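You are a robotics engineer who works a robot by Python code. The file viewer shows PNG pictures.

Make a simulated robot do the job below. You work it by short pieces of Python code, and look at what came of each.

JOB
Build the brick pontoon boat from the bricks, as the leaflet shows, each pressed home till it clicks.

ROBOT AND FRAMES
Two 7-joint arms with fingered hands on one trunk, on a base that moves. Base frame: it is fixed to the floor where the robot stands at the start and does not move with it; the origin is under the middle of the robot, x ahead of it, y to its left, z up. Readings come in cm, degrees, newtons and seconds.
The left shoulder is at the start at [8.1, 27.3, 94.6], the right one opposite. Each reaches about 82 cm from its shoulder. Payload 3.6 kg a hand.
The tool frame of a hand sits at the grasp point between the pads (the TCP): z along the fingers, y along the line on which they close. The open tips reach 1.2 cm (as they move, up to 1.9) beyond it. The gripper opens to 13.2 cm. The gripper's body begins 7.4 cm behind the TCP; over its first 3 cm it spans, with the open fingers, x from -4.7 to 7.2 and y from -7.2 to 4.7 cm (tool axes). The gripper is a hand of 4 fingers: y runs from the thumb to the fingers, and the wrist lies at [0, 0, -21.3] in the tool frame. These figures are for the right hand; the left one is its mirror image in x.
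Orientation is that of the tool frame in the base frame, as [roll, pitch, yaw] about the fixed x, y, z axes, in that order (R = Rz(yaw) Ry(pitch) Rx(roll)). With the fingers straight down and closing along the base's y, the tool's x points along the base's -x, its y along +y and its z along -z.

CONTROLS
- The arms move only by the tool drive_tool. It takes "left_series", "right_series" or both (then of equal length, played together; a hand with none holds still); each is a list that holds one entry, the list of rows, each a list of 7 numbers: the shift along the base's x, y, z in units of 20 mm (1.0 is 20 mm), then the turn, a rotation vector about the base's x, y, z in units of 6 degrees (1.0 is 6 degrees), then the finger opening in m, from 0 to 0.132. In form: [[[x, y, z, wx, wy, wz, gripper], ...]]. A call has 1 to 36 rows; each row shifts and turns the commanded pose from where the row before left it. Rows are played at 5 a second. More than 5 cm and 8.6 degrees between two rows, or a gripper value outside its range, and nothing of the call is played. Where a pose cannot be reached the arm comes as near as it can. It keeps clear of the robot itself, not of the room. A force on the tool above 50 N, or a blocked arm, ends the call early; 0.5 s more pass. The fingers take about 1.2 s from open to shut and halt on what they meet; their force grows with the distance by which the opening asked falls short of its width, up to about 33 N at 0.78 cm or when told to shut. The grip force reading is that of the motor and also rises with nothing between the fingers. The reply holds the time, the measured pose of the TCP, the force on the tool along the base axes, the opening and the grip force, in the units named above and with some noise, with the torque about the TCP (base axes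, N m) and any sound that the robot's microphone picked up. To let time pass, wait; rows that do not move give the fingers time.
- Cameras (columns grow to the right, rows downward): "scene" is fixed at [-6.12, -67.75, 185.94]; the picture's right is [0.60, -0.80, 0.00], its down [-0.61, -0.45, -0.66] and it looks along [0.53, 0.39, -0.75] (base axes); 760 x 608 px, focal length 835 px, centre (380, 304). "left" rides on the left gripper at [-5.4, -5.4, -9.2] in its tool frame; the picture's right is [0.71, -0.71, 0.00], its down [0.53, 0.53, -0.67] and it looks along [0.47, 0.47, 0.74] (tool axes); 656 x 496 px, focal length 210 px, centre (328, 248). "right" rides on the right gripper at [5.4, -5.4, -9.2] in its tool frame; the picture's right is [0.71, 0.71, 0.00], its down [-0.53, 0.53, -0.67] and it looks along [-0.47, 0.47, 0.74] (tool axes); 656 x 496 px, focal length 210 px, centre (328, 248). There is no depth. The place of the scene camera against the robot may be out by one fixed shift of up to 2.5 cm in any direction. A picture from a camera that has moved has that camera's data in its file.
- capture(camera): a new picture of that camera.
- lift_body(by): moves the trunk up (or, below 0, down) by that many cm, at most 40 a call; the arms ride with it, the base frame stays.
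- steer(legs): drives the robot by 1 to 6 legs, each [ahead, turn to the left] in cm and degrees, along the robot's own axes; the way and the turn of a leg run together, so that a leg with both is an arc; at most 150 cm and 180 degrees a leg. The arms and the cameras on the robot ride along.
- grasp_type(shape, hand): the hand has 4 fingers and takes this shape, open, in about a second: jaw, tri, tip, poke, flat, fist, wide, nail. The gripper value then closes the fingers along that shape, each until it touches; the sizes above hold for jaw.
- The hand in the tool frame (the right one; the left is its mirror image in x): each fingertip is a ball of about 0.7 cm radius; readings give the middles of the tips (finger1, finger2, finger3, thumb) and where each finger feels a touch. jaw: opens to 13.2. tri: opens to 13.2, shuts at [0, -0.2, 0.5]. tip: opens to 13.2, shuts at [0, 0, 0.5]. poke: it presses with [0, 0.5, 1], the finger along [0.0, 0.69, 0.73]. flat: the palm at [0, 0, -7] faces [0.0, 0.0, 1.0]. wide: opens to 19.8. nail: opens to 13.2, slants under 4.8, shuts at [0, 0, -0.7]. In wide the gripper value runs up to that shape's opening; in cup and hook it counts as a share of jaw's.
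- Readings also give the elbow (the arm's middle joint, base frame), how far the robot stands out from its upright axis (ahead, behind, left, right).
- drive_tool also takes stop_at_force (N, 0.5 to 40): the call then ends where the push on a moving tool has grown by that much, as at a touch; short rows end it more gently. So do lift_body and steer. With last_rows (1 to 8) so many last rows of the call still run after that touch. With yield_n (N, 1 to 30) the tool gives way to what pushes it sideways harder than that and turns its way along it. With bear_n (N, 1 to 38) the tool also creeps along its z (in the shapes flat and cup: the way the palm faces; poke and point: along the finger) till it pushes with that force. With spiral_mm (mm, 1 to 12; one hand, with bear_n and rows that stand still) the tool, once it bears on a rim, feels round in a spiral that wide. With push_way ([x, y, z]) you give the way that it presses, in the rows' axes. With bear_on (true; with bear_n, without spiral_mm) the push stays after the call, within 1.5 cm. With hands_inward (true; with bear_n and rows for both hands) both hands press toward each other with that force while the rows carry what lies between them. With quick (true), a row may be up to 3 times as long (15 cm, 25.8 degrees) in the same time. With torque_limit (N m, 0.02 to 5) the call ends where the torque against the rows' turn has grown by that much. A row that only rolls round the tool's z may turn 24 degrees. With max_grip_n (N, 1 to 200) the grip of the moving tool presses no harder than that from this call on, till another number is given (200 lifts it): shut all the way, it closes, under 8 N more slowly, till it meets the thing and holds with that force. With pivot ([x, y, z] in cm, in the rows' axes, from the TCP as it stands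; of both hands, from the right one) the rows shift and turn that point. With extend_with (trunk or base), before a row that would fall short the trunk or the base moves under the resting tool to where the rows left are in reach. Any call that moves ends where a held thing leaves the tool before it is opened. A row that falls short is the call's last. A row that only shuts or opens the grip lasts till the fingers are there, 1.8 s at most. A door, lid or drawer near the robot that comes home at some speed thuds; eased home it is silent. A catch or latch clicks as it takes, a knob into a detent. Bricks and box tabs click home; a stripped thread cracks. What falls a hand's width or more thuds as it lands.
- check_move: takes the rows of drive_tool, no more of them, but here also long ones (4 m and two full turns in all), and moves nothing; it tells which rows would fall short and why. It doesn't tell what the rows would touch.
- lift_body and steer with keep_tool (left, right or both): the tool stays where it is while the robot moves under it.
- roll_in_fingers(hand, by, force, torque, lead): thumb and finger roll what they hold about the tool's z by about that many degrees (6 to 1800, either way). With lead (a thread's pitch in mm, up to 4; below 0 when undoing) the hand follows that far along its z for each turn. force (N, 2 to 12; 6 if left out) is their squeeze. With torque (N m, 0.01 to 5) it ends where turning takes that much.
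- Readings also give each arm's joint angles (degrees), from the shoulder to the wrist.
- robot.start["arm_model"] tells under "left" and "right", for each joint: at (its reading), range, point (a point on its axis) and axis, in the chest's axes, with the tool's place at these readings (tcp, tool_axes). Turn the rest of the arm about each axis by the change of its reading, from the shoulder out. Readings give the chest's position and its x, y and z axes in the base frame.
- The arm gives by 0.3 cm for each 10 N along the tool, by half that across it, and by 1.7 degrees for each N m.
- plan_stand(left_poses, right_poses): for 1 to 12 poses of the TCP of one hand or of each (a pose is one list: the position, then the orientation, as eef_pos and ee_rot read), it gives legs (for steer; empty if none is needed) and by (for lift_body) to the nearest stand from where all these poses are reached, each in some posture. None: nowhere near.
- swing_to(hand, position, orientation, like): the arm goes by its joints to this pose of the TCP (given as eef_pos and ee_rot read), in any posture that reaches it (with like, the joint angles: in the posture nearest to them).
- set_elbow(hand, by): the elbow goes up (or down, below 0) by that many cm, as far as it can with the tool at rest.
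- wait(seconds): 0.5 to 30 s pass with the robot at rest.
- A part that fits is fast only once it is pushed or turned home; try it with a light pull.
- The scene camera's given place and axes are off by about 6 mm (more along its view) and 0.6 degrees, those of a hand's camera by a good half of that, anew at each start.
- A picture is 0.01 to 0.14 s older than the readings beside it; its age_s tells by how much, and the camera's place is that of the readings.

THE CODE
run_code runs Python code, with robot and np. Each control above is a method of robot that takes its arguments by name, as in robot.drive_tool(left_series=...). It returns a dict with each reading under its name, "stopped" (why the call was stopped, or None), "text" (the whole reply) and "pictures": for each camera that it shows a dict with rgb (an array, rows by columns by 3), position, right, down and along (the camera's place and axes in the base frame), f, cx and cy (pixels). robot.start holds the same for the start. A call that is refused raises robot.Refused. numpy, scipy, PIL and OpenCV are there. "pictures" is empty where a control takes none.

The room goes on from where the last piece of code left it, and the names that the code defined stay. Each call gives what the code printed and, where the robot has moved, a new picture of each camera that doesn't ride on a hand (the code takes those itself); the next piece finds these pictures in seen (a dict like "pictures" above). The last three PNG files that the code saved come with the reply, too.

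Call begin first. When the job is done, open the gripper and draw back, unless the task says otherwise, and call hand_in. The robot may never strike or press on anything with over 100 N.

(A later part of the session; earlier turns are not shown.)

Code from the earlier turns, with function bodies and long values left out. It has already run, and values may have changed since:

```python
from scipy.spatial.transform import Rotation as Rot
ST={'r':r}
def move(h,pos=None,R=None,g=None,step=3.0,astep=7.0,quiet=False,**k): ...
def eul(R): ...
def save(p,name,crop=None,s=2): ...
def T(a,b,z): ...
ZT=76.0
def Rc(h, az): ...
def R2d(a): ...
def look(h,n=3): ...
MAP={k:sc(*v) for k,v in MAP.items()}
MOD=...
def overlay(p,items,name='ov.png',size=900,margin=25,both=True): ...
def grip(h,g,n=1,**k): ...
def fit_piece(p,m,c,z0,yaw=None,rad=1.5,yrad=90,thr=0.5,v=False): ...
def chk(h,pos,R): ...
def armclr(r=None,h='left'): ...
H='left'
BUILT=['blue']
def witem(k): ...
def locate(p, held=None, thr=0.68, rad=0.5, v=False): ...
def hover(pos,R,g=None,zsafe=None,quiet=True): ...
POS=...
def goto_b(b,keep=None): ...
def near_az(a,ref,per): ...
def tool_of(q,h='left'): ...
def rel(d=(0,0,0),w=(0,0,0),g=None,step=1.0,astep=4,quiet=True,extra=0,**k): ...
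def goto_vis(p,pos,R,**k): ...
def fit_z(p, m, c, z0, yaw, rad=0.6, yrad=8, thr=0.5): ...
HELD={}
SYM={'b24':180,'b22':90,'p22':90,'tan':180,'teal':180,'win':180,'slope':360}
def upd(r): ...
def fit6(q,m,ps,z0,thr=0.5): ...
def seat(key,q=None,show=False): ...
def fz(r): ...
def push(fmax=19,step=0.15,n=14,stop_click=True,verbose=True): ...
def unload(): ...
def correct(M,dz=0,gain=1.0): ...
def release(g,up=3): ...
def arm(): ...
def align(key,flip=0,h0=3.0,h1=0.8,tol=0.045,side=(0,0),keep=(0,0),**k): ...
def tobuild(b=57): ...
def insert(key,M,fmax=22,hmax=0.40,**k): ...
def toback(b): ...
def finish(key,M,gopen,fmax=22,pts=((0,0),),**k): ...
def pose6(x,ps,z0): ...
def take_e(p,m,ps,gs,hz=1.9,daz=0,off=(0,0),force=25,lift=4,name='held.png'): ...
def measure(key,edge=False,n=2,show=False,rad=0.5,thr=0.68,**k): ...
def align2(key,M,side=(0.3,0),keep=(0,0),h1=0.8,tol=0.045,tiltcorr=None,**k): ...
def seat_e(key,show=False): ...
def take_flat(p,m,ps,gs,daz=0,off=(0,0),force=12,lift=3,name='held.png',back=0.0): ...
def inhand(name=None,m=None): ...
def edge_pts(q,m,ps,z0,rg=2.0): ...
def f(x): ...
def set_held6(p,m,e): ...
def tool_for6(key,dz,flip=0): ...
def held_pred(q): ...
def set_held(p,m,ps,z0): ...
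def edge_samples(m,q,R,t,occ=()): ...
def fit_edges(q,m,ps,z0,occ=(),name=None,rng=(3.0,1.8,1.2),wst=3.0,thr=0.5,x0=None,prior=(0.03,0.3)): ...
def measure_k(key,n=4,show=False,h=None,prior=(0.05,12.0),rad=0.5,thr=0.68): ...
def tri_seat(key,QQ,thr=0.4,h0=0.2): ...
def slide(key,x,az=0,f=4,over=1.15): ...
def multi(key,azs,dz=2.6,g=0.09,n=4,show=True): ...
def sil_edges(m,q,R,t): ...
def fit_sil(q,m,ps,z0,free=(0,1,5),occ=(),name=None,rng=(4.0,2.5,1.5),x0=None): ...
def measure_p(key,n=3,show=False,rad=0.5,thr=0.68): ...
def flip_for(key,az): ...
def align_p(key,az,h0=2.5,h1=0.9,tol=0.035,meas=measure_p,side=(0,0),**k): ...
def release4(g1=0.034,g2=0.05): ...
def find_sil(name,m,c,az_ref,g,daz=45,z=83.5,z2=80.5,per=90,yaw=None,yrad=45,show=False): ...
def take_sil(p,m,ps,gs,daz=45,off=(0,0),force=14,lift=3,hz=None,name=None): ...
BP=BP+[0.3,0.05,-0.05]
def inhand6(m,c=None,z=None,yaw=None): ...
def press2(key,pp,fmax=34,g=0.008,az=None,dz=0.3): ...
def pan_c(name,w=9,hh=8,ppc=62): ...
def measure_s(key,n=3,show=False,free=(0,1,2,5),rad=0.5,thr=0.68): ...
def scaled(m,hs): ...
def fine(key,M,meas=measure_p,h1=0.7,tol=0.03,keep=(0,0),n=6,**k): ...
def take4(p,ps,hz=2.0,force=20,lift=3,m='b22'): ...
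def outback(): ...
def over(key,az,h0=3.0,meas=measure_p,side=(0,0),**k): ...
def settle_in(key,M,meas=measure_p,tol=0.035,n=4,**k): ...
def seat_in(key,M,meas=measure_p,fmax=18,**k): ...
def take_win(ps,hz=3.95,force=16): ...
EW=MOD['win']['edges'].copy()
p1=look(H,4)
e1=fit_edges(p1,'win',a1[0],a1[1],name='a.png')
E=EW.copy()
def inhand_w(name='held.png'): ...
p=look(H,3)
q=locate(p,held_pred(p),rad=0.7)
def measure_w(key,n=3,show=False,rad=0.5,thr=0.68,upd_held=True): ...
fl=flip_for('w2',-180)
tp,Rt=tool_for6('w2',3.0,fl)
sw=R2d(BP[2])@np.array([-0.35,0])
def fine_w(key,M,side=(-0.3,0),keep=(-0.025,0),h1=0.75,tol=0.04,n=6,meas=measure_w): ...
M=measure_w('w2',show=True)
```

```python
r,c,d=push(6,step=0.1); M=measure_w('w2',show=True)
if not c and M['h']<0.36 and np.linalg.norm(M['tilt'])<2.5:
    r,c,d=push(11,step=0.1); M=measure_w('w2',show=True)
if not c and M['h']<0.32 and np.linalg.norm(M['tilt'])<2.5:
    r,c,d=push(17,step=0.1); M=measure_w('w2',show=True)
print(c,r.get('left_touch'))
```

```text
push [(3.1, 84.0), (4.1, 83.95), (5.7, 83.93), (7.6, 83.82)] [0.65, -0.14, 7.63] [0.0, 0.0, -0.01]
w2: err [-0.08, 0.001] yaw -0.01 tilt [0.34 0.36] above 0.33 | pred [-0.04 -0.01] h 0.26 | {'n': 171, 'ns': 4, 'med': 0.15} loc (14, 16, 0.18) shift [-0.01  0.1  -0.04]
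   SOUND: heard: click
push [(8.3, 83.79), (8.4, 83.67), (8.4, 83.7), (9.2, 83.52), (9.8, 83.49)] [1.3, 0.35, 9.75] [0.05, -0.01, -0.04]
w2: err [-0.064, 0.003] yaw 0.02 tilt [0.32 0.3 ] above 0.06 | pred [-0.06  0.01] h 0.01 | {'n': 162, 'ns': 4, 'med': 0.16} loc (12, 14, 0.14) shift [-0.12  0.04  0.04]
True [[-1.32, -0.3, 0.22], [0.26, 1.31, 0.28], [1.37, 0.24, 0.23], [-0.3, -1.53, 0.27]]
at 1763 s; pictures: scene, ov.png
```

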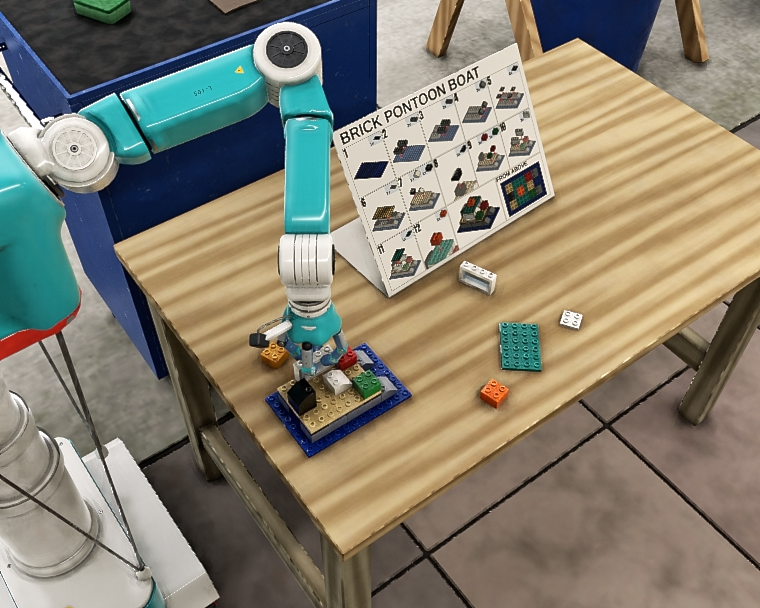

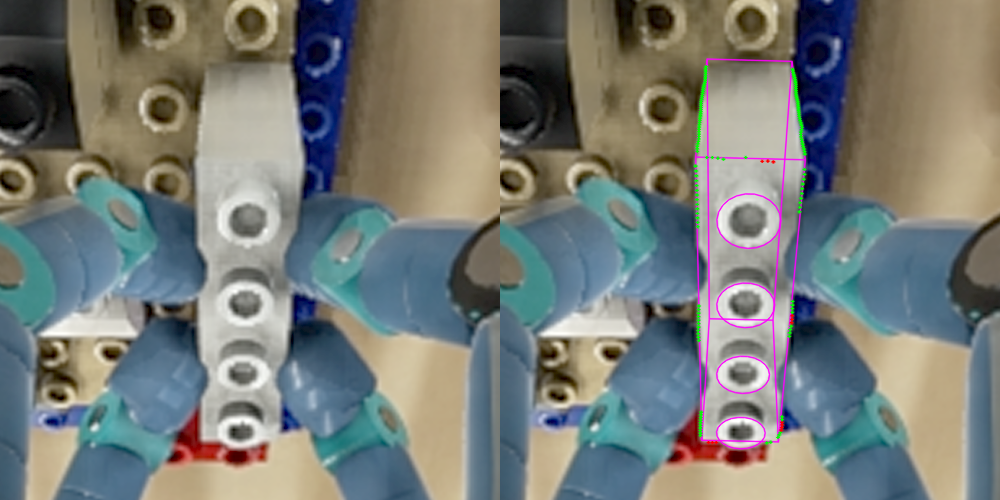

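```python
unload(); rel([0,0,0.05]); grip(H,0.037,quiet=True); r=upd(robot.wait(seconds=0.5)); print(r.get('left_touch'),r['left_mean force'])
rel([0,0,1.8],step=0.3); rel([0,0,1.5],g=0.05,step=0.7); upd(robot.wait(seconds=0.5))
def seat_w(key):
    p=look(H,4); q=locate(p,None if key in BUILT else witem(key)); m,pt,zt=witem(key); a=fit_z(q,m,pt[:2],zt,pt[2],rad=0.4,yrad=3); e=fit_edges(q,m,pt,zt,occ=[witem(b) for b in BUILT if b!=key],name='ov.png'); Ri=R2d(-BP[2])
    print('seat',key,'studs',Ri@(a[0][:2]-pt[:2]),round(a[1]-zt,3),round(a[0][2]-pt[2],2),a[2],'edges',Ri@(e[0][:2]-pt[:2]),round(e[1]-zt,3),e[2],e[3],q['info'],q['bp']-BP); return q
q=seat_w('w2'); BUILT.append('w2'); BP[:]=q['bp']
r=hover(T(20,20,90.5),Rc(H,-107),g=0.05); arm(); goto_b(42); arm()
c=MAP['win2']; print(chk(H,[*c,80],Rc(H,-107)))
move(H,T(35,16,89),Rc(H,-107),quiet=True); arm()
move(H,T(46,21,87),Rc(H,-107),quiet=True); arm(); upd(robot.wait(seconds=0.5))
p=look(H,4); ps,qq=fit_piece(p,'win',c,ZT,rad=1.5); print(ps,qq); overlay(p,[('win',ps,ZT)],margin=45,name='find.png',size=700); save(p,'cur.png')
```

```text
[None, [0.36, 1.56, 0.16], [1.46, 0.43, 0.33], [-0.36, -1.77, 0.32]] [-0.05, 0.54, 0.87]
seat w2 studs [ 0.02 -0.01] -0.041 0.07 (0.83, 4, 0.012, 1.0) edges [-0.15  0.  ] 0.206 [0.07 0.8 ] {'n': 262, 'ns': 4, 'med': 0.13} (22, 23, 0.17) [-0.02  0.15  0.12]
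tcp [20.03 20.13] 90.79 elbow [25.4  47.79] 119.44 [54.6, 102.2, -63.2, 106.6, -80.0, 74.4, -27.7] clr [10.4 11.2 17.1 28.8]
base None [-32.34  42.25] -106.1 tcp [20.15  5.41] [54.6, 102.1, -63.2, 106.4, -79.9, 74.6, -27.7] [15.5 16.5 28.1 40.6]
tcp [20.15  5.41] 90.56 elbow [25.7  33.28] 119.18 [54.6, 102.1, -63.2, 106.4, -79.9, 74.6, -27.7] clr [15.5 16.5 28.1 40.6]
every row is in reach
tcp [35.11 16.12] 89.01 elbow [24.65 39.5 ] 123.79 [42.4, 117.7, -74.0, 94.1, -63.4, 59.8, -62.8] clr [16.3 16.7 15.4 28.6]
tcp [45.95 21.09] 87.1 elbow [25.87 38.01] 121.31 [37.7, 111.2, -82.1, 66.9, -47.7, 61.1, -90.8] clr [14.4 14.3 10.7 23.9]
[ 84.19 -23.63 -85.79] (0.67, 3, 0.025, 0.985)
at 1780 s; pictures: scene, ov.png, find.png, cur.png
```

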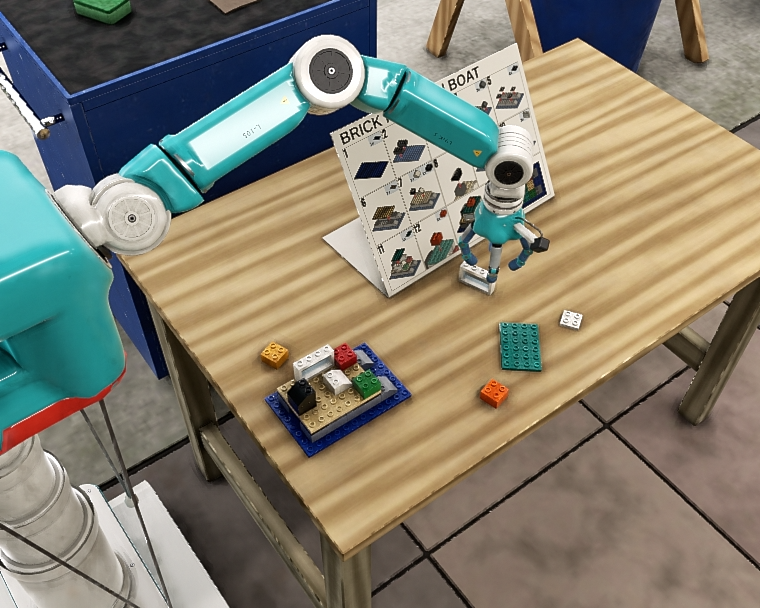

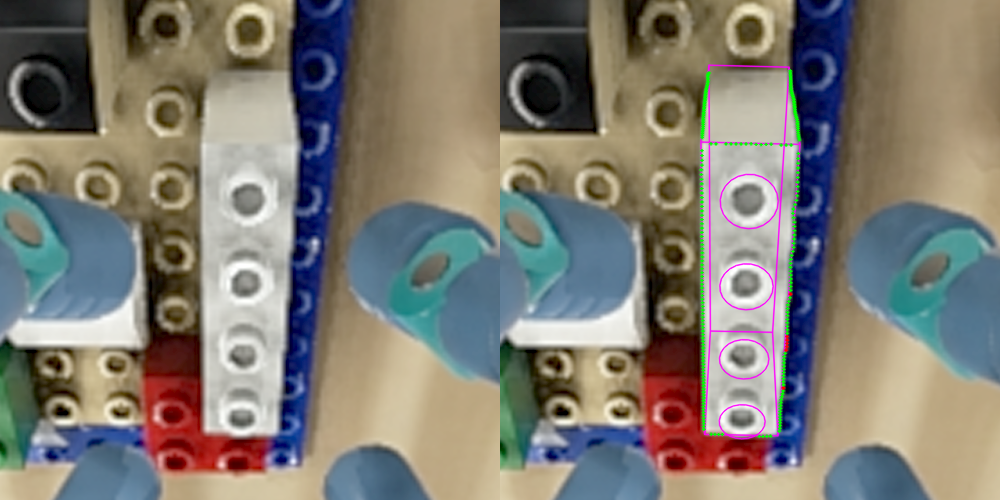

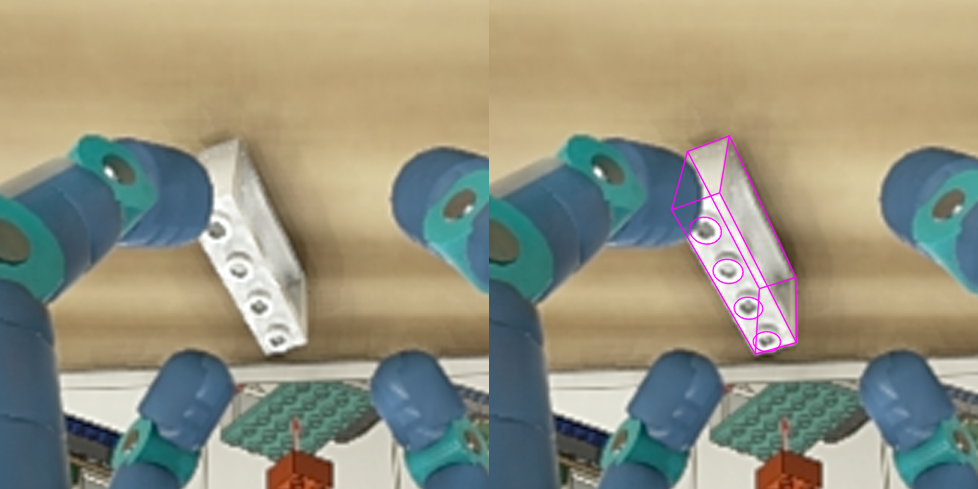

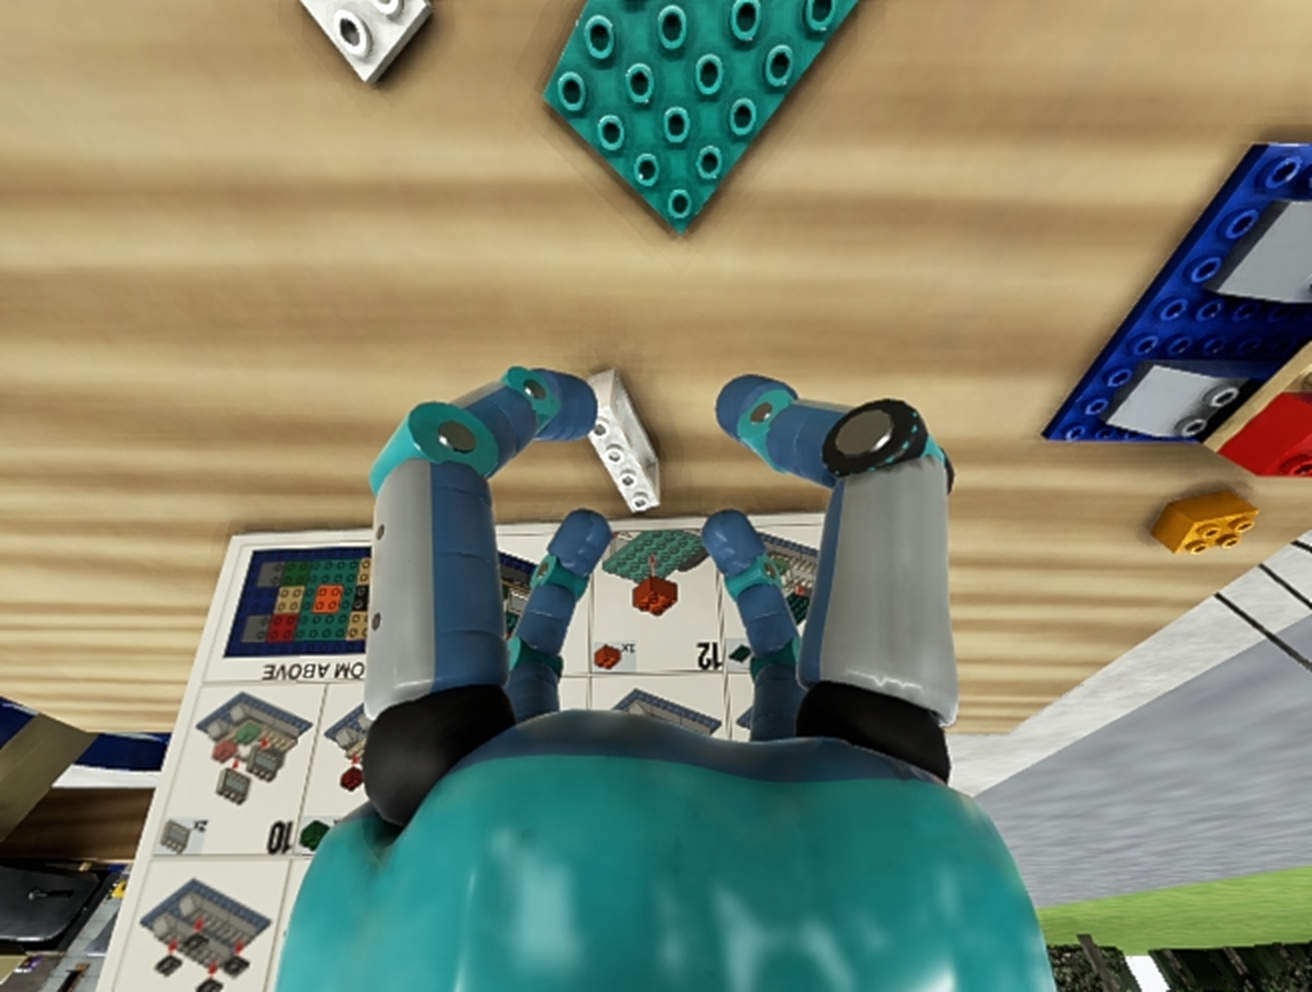

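```python
ps[2]=near_az(ps[2],94,180)
r=hover([*ps[:2],83.5],Rc(H,ps[2]+180),g=0.042,zsafe=86,quiet=False); arm()
assert armclr().min()>2.5
p0,a,e0=take_win(ps,hz=3.9)
assert np.linalg.norm(tool_of(p0)[0][:2]-a[0][:2])<0.25
for g in [0.030,0.024,0.020]:
    r=grip(H,g,max_grip_n=16,quiet=True); r=upd(robot.wait(seconds=0.5)); print(g,r['left_fingertips'],r.get('left_touch'),r['left_finger_force'],r['left_grip_width'])
    if r['left_finger_force']>12: break
p1=look(H,4); t,Rt=tool_of(p1); a1=fit_z(p1,'win',a[0][:2],a[1],a[0][2],rad=0.5,yrad=4); e1=fit_edges(p1,'win',a1[0],a1[1],name='a.png'); print(a1,e1,'off',Rt.inv().apply(np.r_[e1[0][:2],e1[1]]-t))
set_held(p1,'win',e1[0],e1[1])
r=rel([0,0,1.0],step=0.25); upd(robot.wait(seconds=0.5)); inhand_w()
```

```text
at [84.27, -23.65, 83.35] want [ 84.19 -23.63  83.5 ] [31.2, 109.4, -88.3, 63.5, -36.3, 54.7, -81.2] clr [13.1 12.   4.8 17.7]
tcp [47.83 25.83] 83.35 elbow [26.22 37.89] 119.72 [31.2, 109.4, -88.3, 63.5, -36.3, 54.7, -81.2] clr [13.1 12.   4.8 17.7]
[ 84.18 -23.8   94.24] (0.8, 4, 0.011, 0.998)
(array([ 84.17, -23.63,  94.24]), np.float64(75.96074056923752), (0.8, 4, 0.009, 1.0)) [ 84.08 -23.64  81.24]
tcp [47.82 25.56] 79.75 elbow [26.93 36.83] 117.58 [29.1, 105.1, -89.1, 61.5, -34.5, 51.2, -81.7] clr [11.8 11.1  3.3 16.1]
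(array([ 84.04, -23.84,  94.24]), np.float64(75.92027114565404), (0.81, 4, 0.01, 1.0)) (array([ 84.05, -23.86,  94.15]), np.float64(75.96704264499735), array([-0.03,  0.33]), {'n': 283, 'ns': 4, 'med': 0.12}) off [0.03 0.02 3.86]
0.03 [[-2.11, 0.04, 0.5], [-0.03, 2.2, 0.47], [2.19, -0.05, 0.47], [0.01, -2.22, 0.52]] None 0.1 3.03
0.024 [[-1.56, 0.07, 0.3], [0.01, 1.62, 0.36], [1.72, 0.03, 0.28], [-0.02, -1.64, 0.25]] [[-1.29, -0.37, 0.32], [0.34, 1.35, 0.36], [1.38, 0.3, 0.3], [-0.29, -1.37, 0.29]] 16.1 2.85
(array([ 84.03, -23.91,  94.31]), np.float64(76.10608724050324), (0.81, 4, 0.013, 1.0)) (array([ 84.05, -23.94,  94.34]), np.float64(76.1199321989966), array([-0.27,  0.45]), {'n': 188, 'ns': 4, 'med': 0.1}) off [-0.05 -0.05  3.67]
inhand (array([ 84.15, -23.84,  94.28]), np.float64(77.2400314981392), array([-0.1 ,  0.53]), {'n': 185, 'ns': 4, 'med': 0.12}) off [-0.05 -0.04  3.68] 16.0 [[-1.39, -0.31, 0.29], [0.28, 1.26, 0.4], [1.44, 0.3, 0.29], [-0.27, -1.45, 0.29]]
at 1790 s; pictures: scene, a.png, held.png
```

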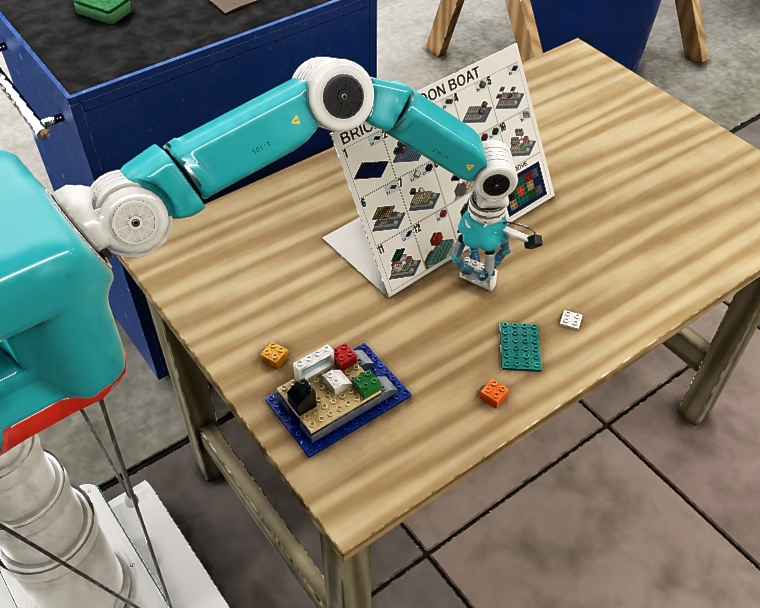

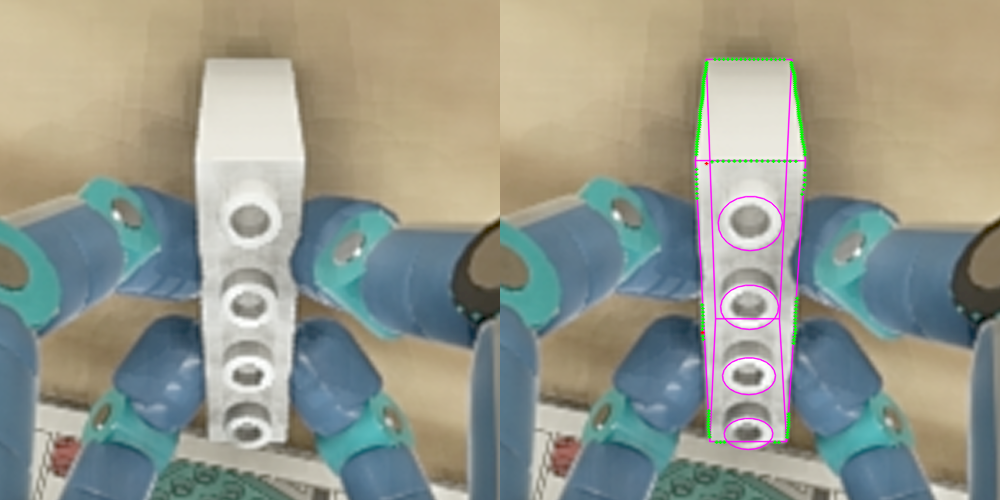

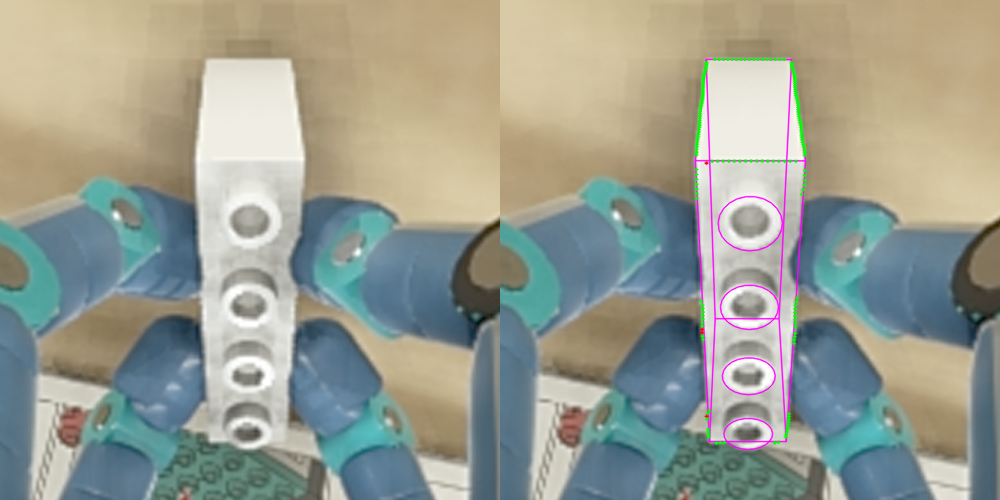

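```python
r=rel([0,0,3.0],step=0.6); move(H,T(44,19,90.5),None,step=1.2,quiet=True); arm()
move(H,T(22,12,90.5),Rc(H,-130),step=1.5,astep=5,quiet=True); arm()
goto_b(48); arm(); upd(robot.wait(seconds=0.5))
fl=flip_for('w1',-180); tp,Rt=tool_for6('w1',3.0,fl); print(fl,tp,eul(Rt))
sw=R2d(BP[2])@np.array([-0.35,0])
r=hover(np.r_[tp[:2]+sw,90.5],Rt,quiet=False); arm()
p=look(H,3); q=locate(p,held_pred(p),rad=0.7); print(q['info'],q['bp']-BP,q['dz']); BP[:]=q['bp']
tp,Rt=tool_for6('w1',3.0,fl); r=hover(tp+[*sw,0],Rt,quiet=False); arm()
M=measure_w('w1',show=True)
assert np.linalg.norm(M['e']-[-0.35,0])<0.45 and np.linalg.norm(M['tilt'])<4
M=fine_w('w1',M,keep=(-0.04,0)); print(ST['r']['left_mean force'])
r=rel([0,0,-(M['h']+0.05)],step=0.05,stop_at_force=2.0,quiet=False); M=measure_w('w1',show=True)
```

```text
tcp [44.07 18.81] 90.3 elbow [25.42 38.7 ] 122.51 [37.4, 114.3, -74.5, 72.2, -53.2, 64.8, -62.4] clr [15.3 15.6 14.1 27. ]
tcp [22.11 12.11] 90.57 elbow [24.96 38.8 ] 123.4 [49.1, 114.8, -66.3, 115.2, -75.6, 65.6, -55.7] clr [16.1 17.1 22.  34.9]
base None [-32.81  48.1 ] -105.9 tcp [22.01 18.  ] [49.0, 114.9, -66.4, 115.3, -75.5, 65.4, -55.8] [14.1 14.9 17.4 30.3]
tcp [22.01 18.  ] 90.56 elbow [24.91 44.34] 122.97 [49.0, 114.9, -66.4, 115.3, -75.5, 65.4, -55.8] clr [14.1 14.9 17.4 30.3]
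-360.0 [ 47.97 -22.73  86.52] [179.79812861298922, -0.6166017420493551, 27.76438435477021]
at [47.51, -22.86, 90.44] want [ 47.64 -22.62  90.5 ] [51.6, 104.8, -59.3, 125.9, -83.4, 72.9, -100.2] clr [12.6 13.6 24.7 35.3]
tcp [12.42 15.93] 90.44 elbow [25.6  40.13] 120.14 [51.6, 104.8, -59.3, 125.9, -83.4, 72.9, -100.2] clr [12.6 13.6 24.7 35.3]
(22, 22, 0.12) [-0.08 -0.02  0.09] -0.029668283458988753
at [47.46, -22.57, 86.53] want [ 47.56 -22.65  86.52] [47.6, 102.1, -61.7, 125.8, -89.0, 68.5, -98.3] clr [11.9 12.9 23.3 34. ]
tcp [12.29 16.19] 86.53 elbow [26.15 39.24] 119.03 [47.6, 102.1, -61.7, 125.8, -89.0, 68.5, -98.3] clr [11.9 12.9 23.3 34. ]
w1: err [-0.575, 0.206] yaw -0.07 tilt [0.52 0.15] above 3.10 | pred [-0.47  0.2 ] h 3.01 | {'n': 184, 'ns': 4, 'med': 0.15} loc (18, 18, 0.18) shift [ 0.03 -0.03 -0.06]
t=1807.4 pos=[47.81, -22.67, 84.13] rot=[179.4, -0.5, 28.0] F=[-0.1, 0.3, 1.1] M=[0.01, 0.01, -0.02] w=2.78 gf=16.1 | 
w1: err [-0.143, 0.04] yaw 0.18 tilt [-0.02 -1.21] above 0.67 | pred [-0.27  0.03] h 0.70 | {'n': 198, 'ns': 4, 'med': 0.27} loc (20, 20, 0.19) shift [ 0.11 -0.01 -0.03]
w1: err [-0.002, -0.031] yaw 0.11 tilt [-0.03 -0.18] above 0.72 | pred [-0.13 -0.04] h 0.75 | {'n': 195, 'ns': 4, 'med': 0.27} loc (18, 21, 0.2) shift [ 0.04 -0.13  0.01]
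w1: err [-0.016, -0.033] yaw 0.12 tilt [-0.04 -0.05] above 0.71 | pred [-0.14 -0.04] h 0.74 | {'n': 196, 'ns': 4, 'med': 0.26} loc (18, 19, 0.21) shift [ 0.03 -0.13  0.  ]
w1: err [-0.008, -0.04] yaw 0.13 tilt [-0.08 -0.23] above 0.72 | pred [-0.14 -0.04] h 0.75 | {'n': 197, 'ns': 4, 'med': 0.24} loc (19, 22, 0.21) shift [ 0.04 -0.13  0.  ]
w1: err [-0.161, 0.031] yaw 0.17 tilt [-0.07  0.66] above 0.74 | pred [-0.06  0.03] h 0.71 | {'n': 181, 'ns': 4, 'med': 0.14} loc (20, 21, 0.2) shift [ 0.15 -0.03 -0.05]
w1: err [-0.017, -0.026] yaw -0.21 tilt [ 0.2  -0.75] above 0.73 | pred [-0.11 -0.03] h 0.76 | {'n': 197, 'ns': 4, 'med': 0.27} loc (19, 20, 0.21) shift [ 0.12 -0.04 -0.08]
[0.02, 0.23, -0.41]
t=1816.5 pos=[47.91, -22.62, 83.79] rot=[179.9, -0.1, 27.5] F=[0.4, -0.5, 2.1] M=[0.0, 0.0, 0.05] w=2.79 gf=16.1 | stopped in row 10 (left hand): the force on the tool changed by as much as was asked; 
w1: err [-0.106, 0.024] yaw -0.10 tilt [-0.86 -0.05] above 0.39 | pred [-0.11  0.07] h 0.37 | {'n': 183, 'ns': 4, 'med': 0.12} loc (19, 20, 0.2) shift [ 0.1   0.04 -0.  ]
at 1817 s; pictures: scene, ov.png
```

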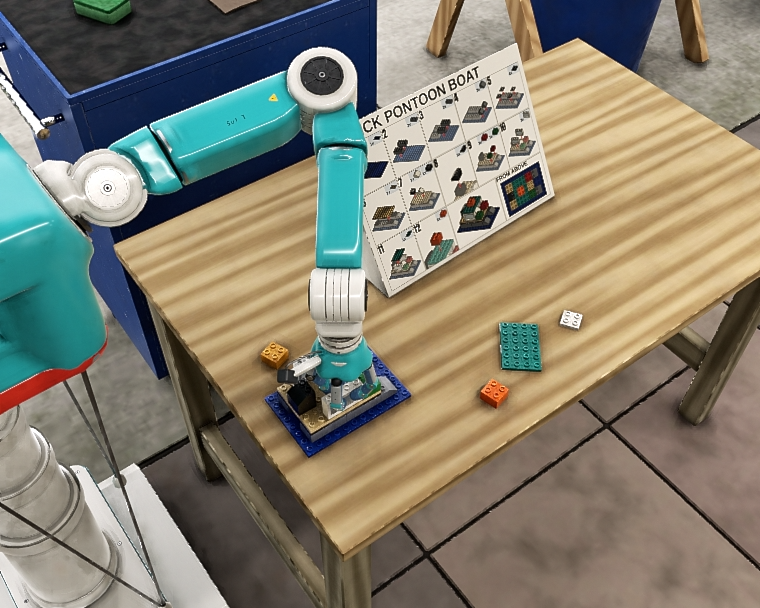

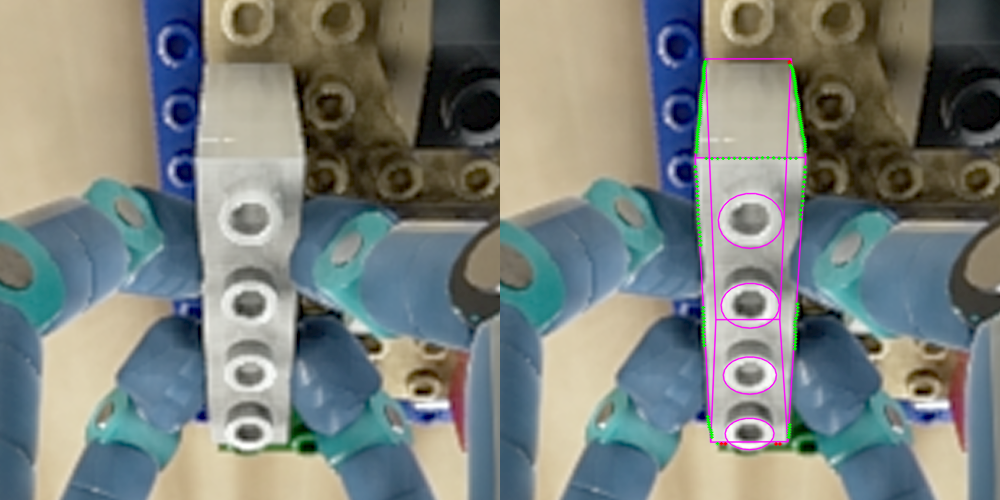

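```python
r,c,d=push(6,step=0.1); M=measure_w('w1',show=True)
if not c and M['h']<0.37 and np.linalg.norm(M['tilt'])<2.5:
    r,c,d=push(11,step=0.1); M=measure_w('w1',show=True)
if not c and M['h']<0.32 and np.linalg.norm(M['tilt'])<2.5:
    r,c,d=push(17,step=0.1); M=measure_w('w1',show=True)
print(c,r.get('left_touch'))
```

```text
push [(2.0, 83.79), (3.3, 83.75), (5.9, 83.75), (7.4, 83.71)] [0.74, -0.35, 7.4] [-0.01, 0.02, 0.05]
w1: err [-0.096, 0.02] yaw -0.19 tilt [-0.17  0.25] above 0.34 | pred [-0.08 -0.02] h 0.28 | {'n': 186, 'ns': 4, 'med': 0.16} loc (17, 21, 0.22) shift [-0.02  0.05 -0.08]
t=1825.1 pos=[48.06, -22.84, 83.08] rot=[179.9, -0.1, 27.5] F=[0.5, 0.4, 0.1] M=[0.02, -0.04, 0.01] w=2.44 gf=0.0 | stopped in row 1 (left hand): the held thing left the tool; the commanded pose is now the measured one
push [(8.6, 83.6), (2.1, 83.12), (-0.8, 83.04), (0.1, 83.08)] None [0.02, -0.04, 0.01]
w1: err [-0.091, 0.039] yaw 0.13 tilt [ 0.21 -2.87] above 0.34 | pred [-0.12  0.06] h -0.29 | {'n': 258, 'ns': 3, 'med': 0.14} loc (19, 21, 0.27) shift [0.   0.03 0.11]
False None
at 1825 s; pictures: scene, ov.png
```

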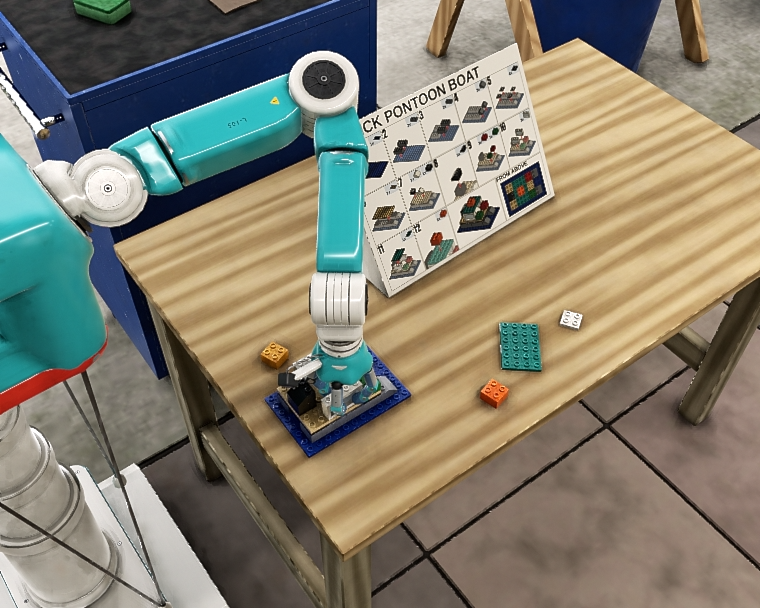

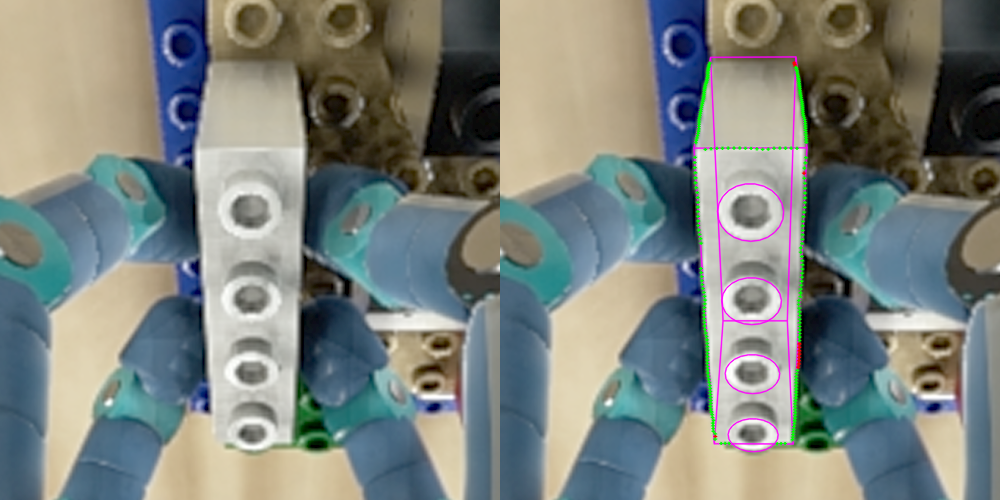

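```python
r=grip(H,0.036,quiet=True); r=upd(robot.wait(seconds=0.6)); print(r['left_fingertips'],r.get('left_touch'),r['left_mean force'])
r=rel([0,0,0.9],step=0.15,stop_at_force=2,quiet=False); r=upd(robot.wait(seconds=0.5)); print(r.get('left_touch'))
r=rel([0,0,2.0],step=0.5,g=0.045); upd(robot.wait(seconds=0.5))
p=look(H,4); q=locate(p,witem('w1')); m,pt,zt=witem('w1'); Ri=R2d(-BP[2])
e=fit_edges(q,m,pt,zt+0.25,occ=[witem(b) for b in BUILT],name='ov.png',x0=[0,0,0,0,-2.5,0]); print(Ri@(e[0][:2]-pt[:2]),e[1]-zt,e[2],e[0][2]-pt[2],e[3],q['info'])
print(fit_z(q,m,pt[:2],zt+0.2,pt[2],rad=0.5,yrad=3)); save(q,'cur.png',crop=(228,120,428,300),s=5)
```

```text
[[-2.44, -0.04, 0.47], [0.01, 2.46, 0.45], [2.46, 0.06, 0.49], [0.01, -2.54, 0.49]] None [0.27, 0.5, -0.1]
t=1828.0 pos=[47.93, -22.72, 84.05] rot=[179.9, -0.1, 27.5] F=[-0.5, 0.3, -0.9] M=[0.02, 0.0, 0.0] w=3.6 gf=0.1 | 
None
[-0.11  0.01] 0.40035161372549055 [ 0.12 -2.97] 0.039784253971493655 {'n': 267, 'ns': 3, 'med': 0.14} (23, 23, 0.19)
(array([ 47.37, -22.57, -17.2 ]), np.float64(80.47833089754938), (0.8, 4, 0.017, 1.0))
at 1830 s; pictures: scene, ov.png, cur.png
```

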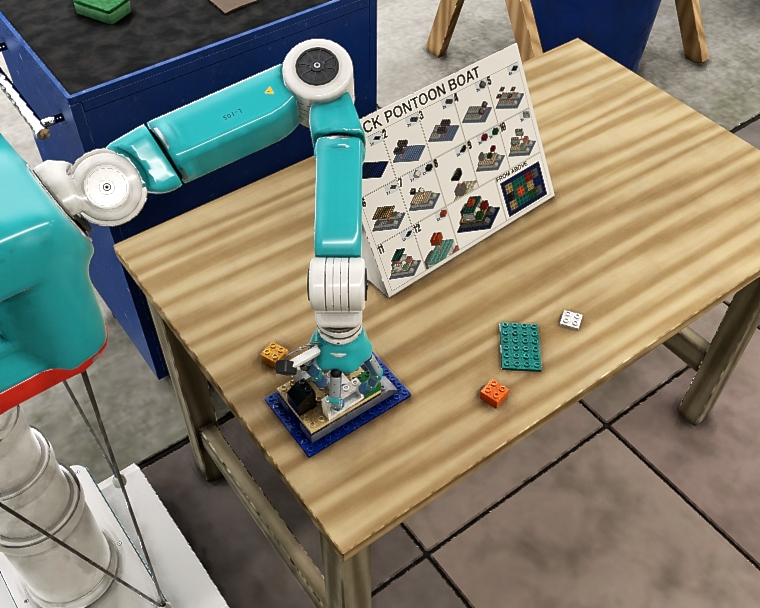

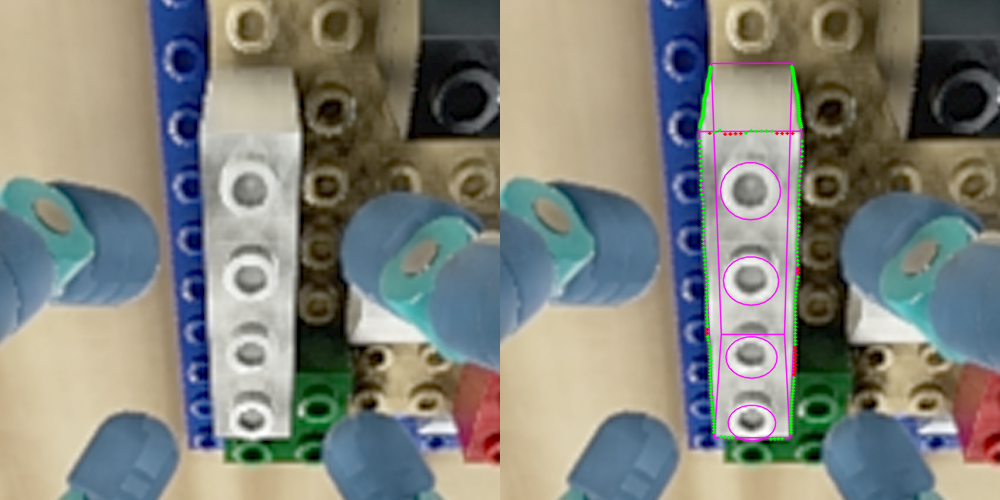

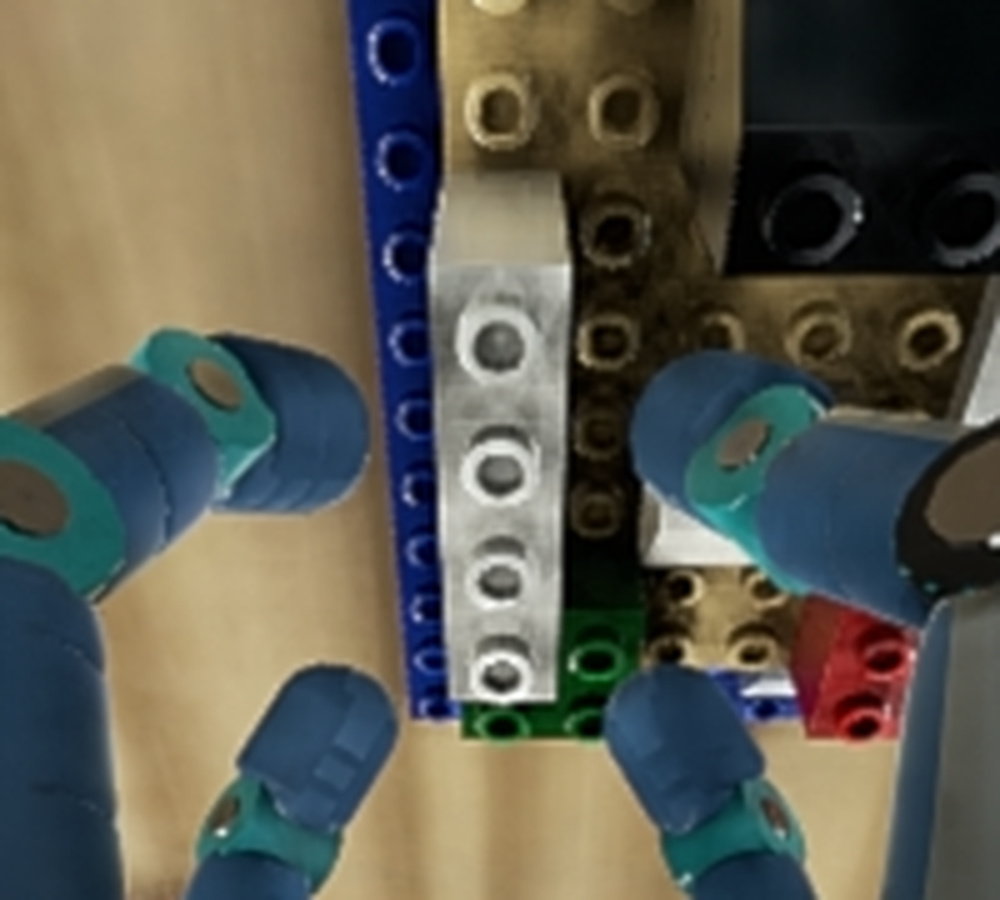

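```python
c=press2('w1',(1.35,0),fmax=20,g=0.006,az=-135,dz=0.35); print(c)
grip(H,0.045,quiet=True); m,pt,zt=witem('w1'); hover([*pt[:2],zt+7.0],Rc(H,BP[2]-180),zsafe=zt+7.5); q=seat_w('w1')
```

```text
(16, 17, 0.16) [0.11 0.03 0.09] [-0.15  0.01]
t=1836.0 pos=[49.17, -23.21, 85.7] rot=[-179.7, 0.5, 72.5] F=[0.3, 0.4, 0.9] M=[0.01, -0.03, 0.0] w=0.66 gf=0.1 | stopped in row 7 (left hand): the force on the tool changed by as much as was asked; 
   SOUND: heard: click
push [(1.3, 85.69), (5.5, 85.7), (5.6, 85.6), (7.2, 85.38), (9.7, 85.44), (13.2, 85.46), (14.1, 85.42), (18.1, 85.39)] [1.65, 0.72, 18.13] [0.02, -0.09, 0.01]
True
seat w1 studs [0.01 0.02] -0.031 -0.22 (0.83, 4, 0.009, 1.0) edges [-0.19  0.02] 0.208 [-0.08  0.88] {'n': 266, 'ns': 4, 'med': 0.14} (21, 22, 0.18) [0.06 0.02 0.11]
at 1848 s; pictures: scene, ov.png
```

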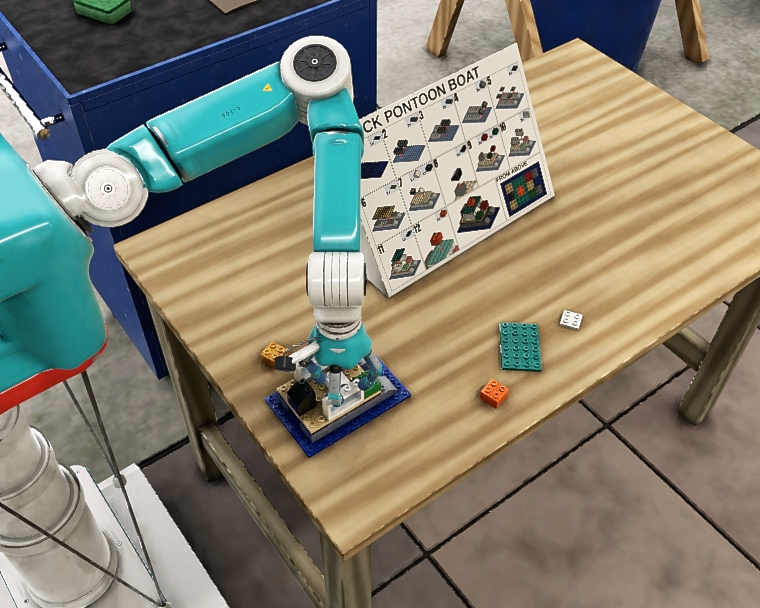

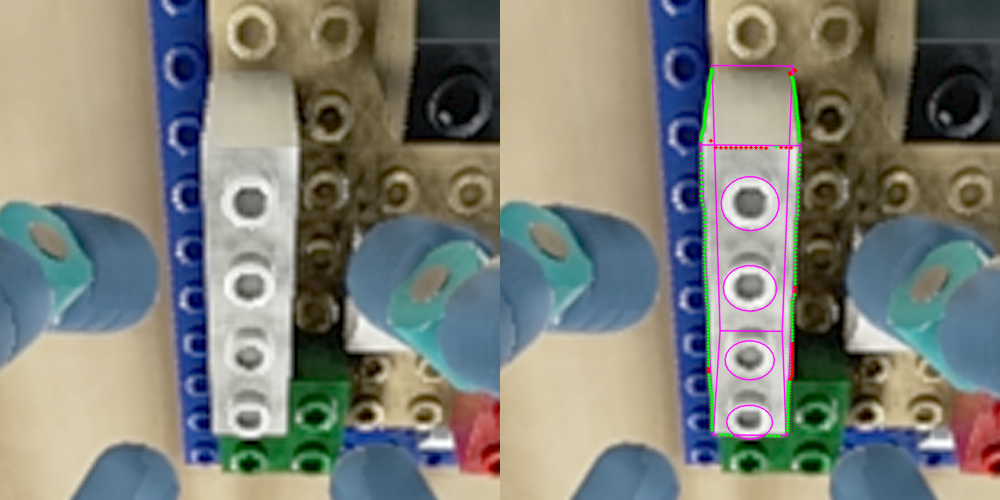

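```python
BUILT.append('w1'); BP[:]=q['bp']
r=hover(T(22,12,90.5),Rc(H,-102),g=0.051); goto_b(42); arm()
c=POS['teal'][:2] if 'teal' in POS else np.array([76.59,-37.05])
move(H,T(35,11,88),None,quiet=True); arm()
r=hover([*c,82],Rc(H,-101.9),zsafe=86,quiet=False); arm()
p=look(H,4); ps,qq=fit_piece(p,'teal',c,ZT,yaw=-56.9,yrad=8,rad=2.0); print(ps,qq); overlay(p,[('teal',ps,ZT)],margin=45,name='find.png',size=800)
```

```text
base None [-32.2   42.36] -106.1 tcp [22.17  5.8 ] [44.5, 103.2, -54.0, 104.1, -78.8, 74.5, -26.8] [15.1 16.1 27.  39.5]
tcp [22.17  5.8 ] 90.61 elbow [25.94 33.8 ] 119.19 [44.5, 103.2, -54.0, 104.1, -78.8, 74.5, -26.8] clr [15.1 16.1 27.  39.5]
tcp [35.05 11.16] 88.02 elbow [26.06 36.2 ] 120.82 [34.3, 108.7, -60.0, 86.2, -67.5, 65.1, -54.9] clr [14.9 15.9 19.2 32.4]
at [76.68, -36.98, 82.02] want [ 76.59 -37.05  82.  ] [33.6, 92.1, -60.1, 52.8, -67.2, 68.7, -74.9] clr [12.6 13.6 17.8 30.1]
tcp [44.43 10.87] 82.02 elbow [26.74 31.71] 112.72 [33.6, 92.1, -60.1, 52.8, -67.2, 68.7, -74.9] clr [12.6 13.6 17.8 30.1]
[ 76.57 -37.12 -56.55] (0.76, 21, 0.044, 1.007)
at 1857 s; pictures: scene, find.png
```

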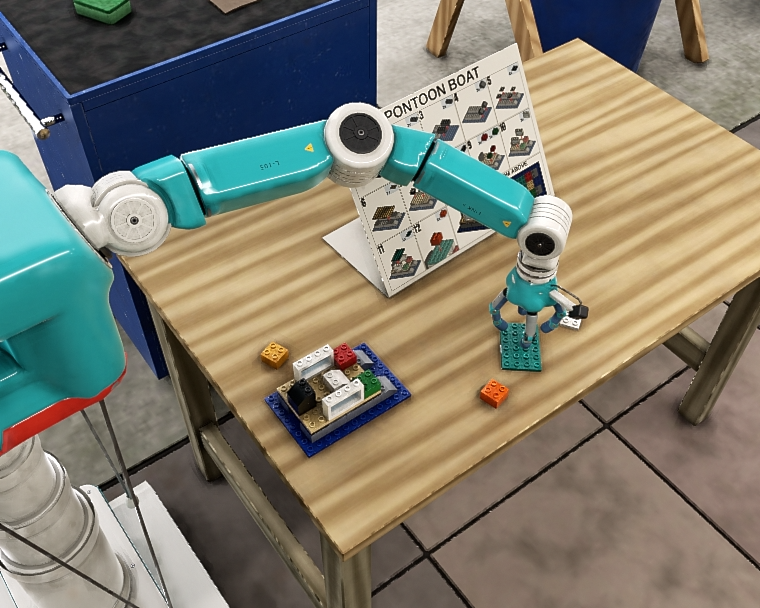

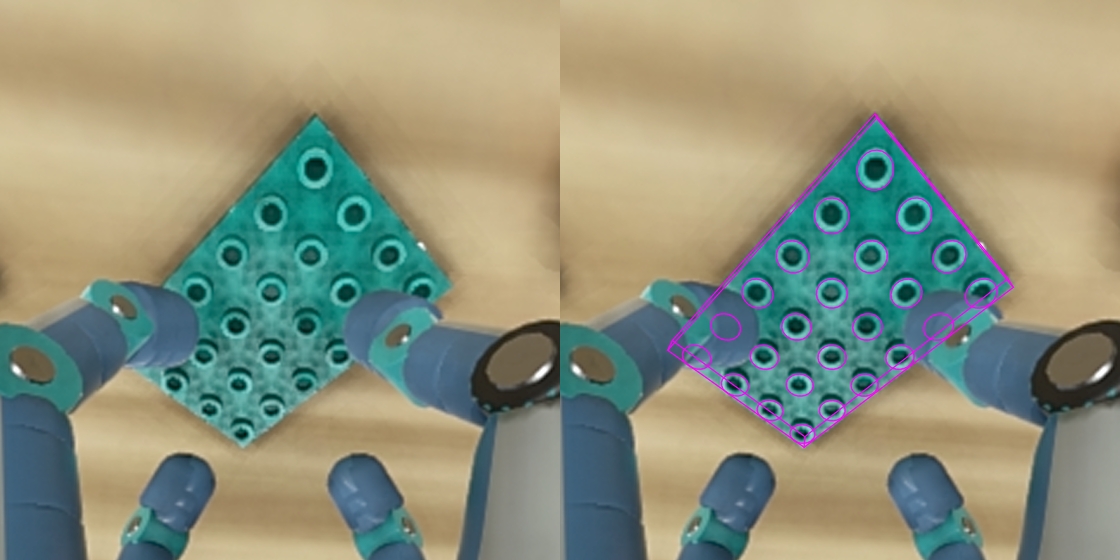

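```python
r=goto_vis(p,[*ps[:2],ZT+2.9],Rc(H,ps[2]-45),g=0.049,step=0.6,stop_at_force=3,quiet=False); upd(robot.wait(seconds=0.5))
p=look(H,3); ps,qq=fit_piece(p,'teal',ps[:2],ZT,yaw=ps[2],yrad=4,rad=0.5); t,Rt=tool_of(p); print(ps,qq,t)
goto_vis(p,[*ps[:2],t[2]-0.3],Rc(H,ps[2]-45))
r=rel([0,0,-1.0],step=0.08,stop_at_force=3,quiet=False); r=upd(robot.wait(seconds=0.5))
p=look(H); t,Rt=tool_of(p); print(t, t[2]-ZT, r['left_fingertips'],r.get('left_touch'),fz(r))
r=grip(H,0.043,max_grip_n=14,bear_n=3,quiet=False); r=upd(robot.wait(seconds=0.6))
for g in [0.039,0.035,0.032]:
    r=grip(H,g,max_grip_n=14,quiet=True); r=upd(robot.wait(seconds=0.6))
    print(g,r['left_fingertips'],r.get('left_touch'),r['left_finger_force'],r['left_grip_width'],fz(r))
    if r['left_finger_force']>11: break
p,e=inhand6('teal',ps[:2],ZT,ps[2])
r=rel([0,0,0.9],step=0.15,quiet=False); r=upd(robot.wait(seconds=0.8)); p,e=inhand6('teal')
r=upd(robot.wait(seconds=2)); p,e=inhand6('teal')
overlay(p,[('teal',e[0],e[1])],margin=45,name='find.png',size=800)
```

```text
t=1858.6 pos=[76.54, -37.09, 78.61] rot=[-180.0, -0.3, 123.2] F=[-0.4, 0.6, -0.2] M=[-0.01, -0.03, 0.0] w=4.88 gf=0.0 | 
[ 76.61 -37.19 -56.63] (0.7, 18, 0.027, 0.999) [ 76.61 -37.09  78.76]
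t=1862.1 pos=[76.54, -37.17, 77.83] rot=[179.8, 0.2, 123.6] F=[0.0, 0.4, 1.7] M=[0.04, 0.03, -0.05] w=4.89 gf=0.0 | stopped in row 10 (left hand): the force on the tool changed by as much as was asked; 
[ 76.63 -37.05  78.06] 2.0587985676690295 [[-3.09, -0.1, 0.49], [0.07, 3.09, 0.46], [3.08, 0.06, 0.47], [-0.04, -3.09, 0.49]] [None, [0.07, 3.1, 1.32], [3.1, 0.0, 1.27], None] 1.71
t=1863.9 pos=[76.52, -37.19, 77.86] rot=[179.8, 0.3, 123.6] F=[0.0, 1.4, 4.9] M=[0.0, -0.03, -0.02] w=4.34 gf=3.6 | 
0.039 [[-2.66, 0.01, 0.44], [0.03, 2.68, 0.49], [2.72, 0.07, 0.5], [0.03, -2.58, 0.49]] [[-2.58, 0.05, 1.27], [-0.02, 2.6, 1.25], [2.59, 0.01, 1.31], [0.0, -2.7, 1.12]] 7.3 4.04 5.24
0.035 [[-2.66, 0.01, 0.44], [0.03, 2.68, 0.49], [2.72, 0.07, 0.5], [0.03, -2.58, 0.49]] [[-2.59, -0.09, 1.25], [-0.03, 2.65, 1.23], [2.61, 0.01, 1.19], [-0.02, -2.63, 1.24]] 14.4 4.0 5.57
off [0.01 0.03 2.03] tilt [-0.06  0.14] n 19 0.11 z 76.01 [[-2.59, -0.09, 1.25], [-0.03, 2.65, 1.23], [2.61, 0.01, 1.19], [-0.02, -2.63, 1.24]] 14.4 5.57
t=1868.7 pos=[76.72, -37.24, 78.71] rot=[179.9, 0.2, 123.6] F=[-0.2, 0.0, 0.6] M=[0.0, 0.0, 0.01] w=4.0 gf=13.8 | 
off [0.   0.02 2.03] tilt [0.09 0.32] n 19 0.13 z 76.67 [[-2.57, -0.01, 1.22], [-0.01, 2.55, 1.17], [2.56, 0.02, 1.21], [-0.02, -2.56, 1.22]] 14.3 0.12
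off [-0.    0.02  2.03] tilt [0.08 0.31] n 19 0.13 z 76.66 [[-2.61, 0.07, 1.3], [0.02, 2.64, 1.27], [2.66, -0.04, 1.22], [0.05, -2.7, 1.23]] 13.9 -0.22
at 1872 s; pictures: scene, find.png
```

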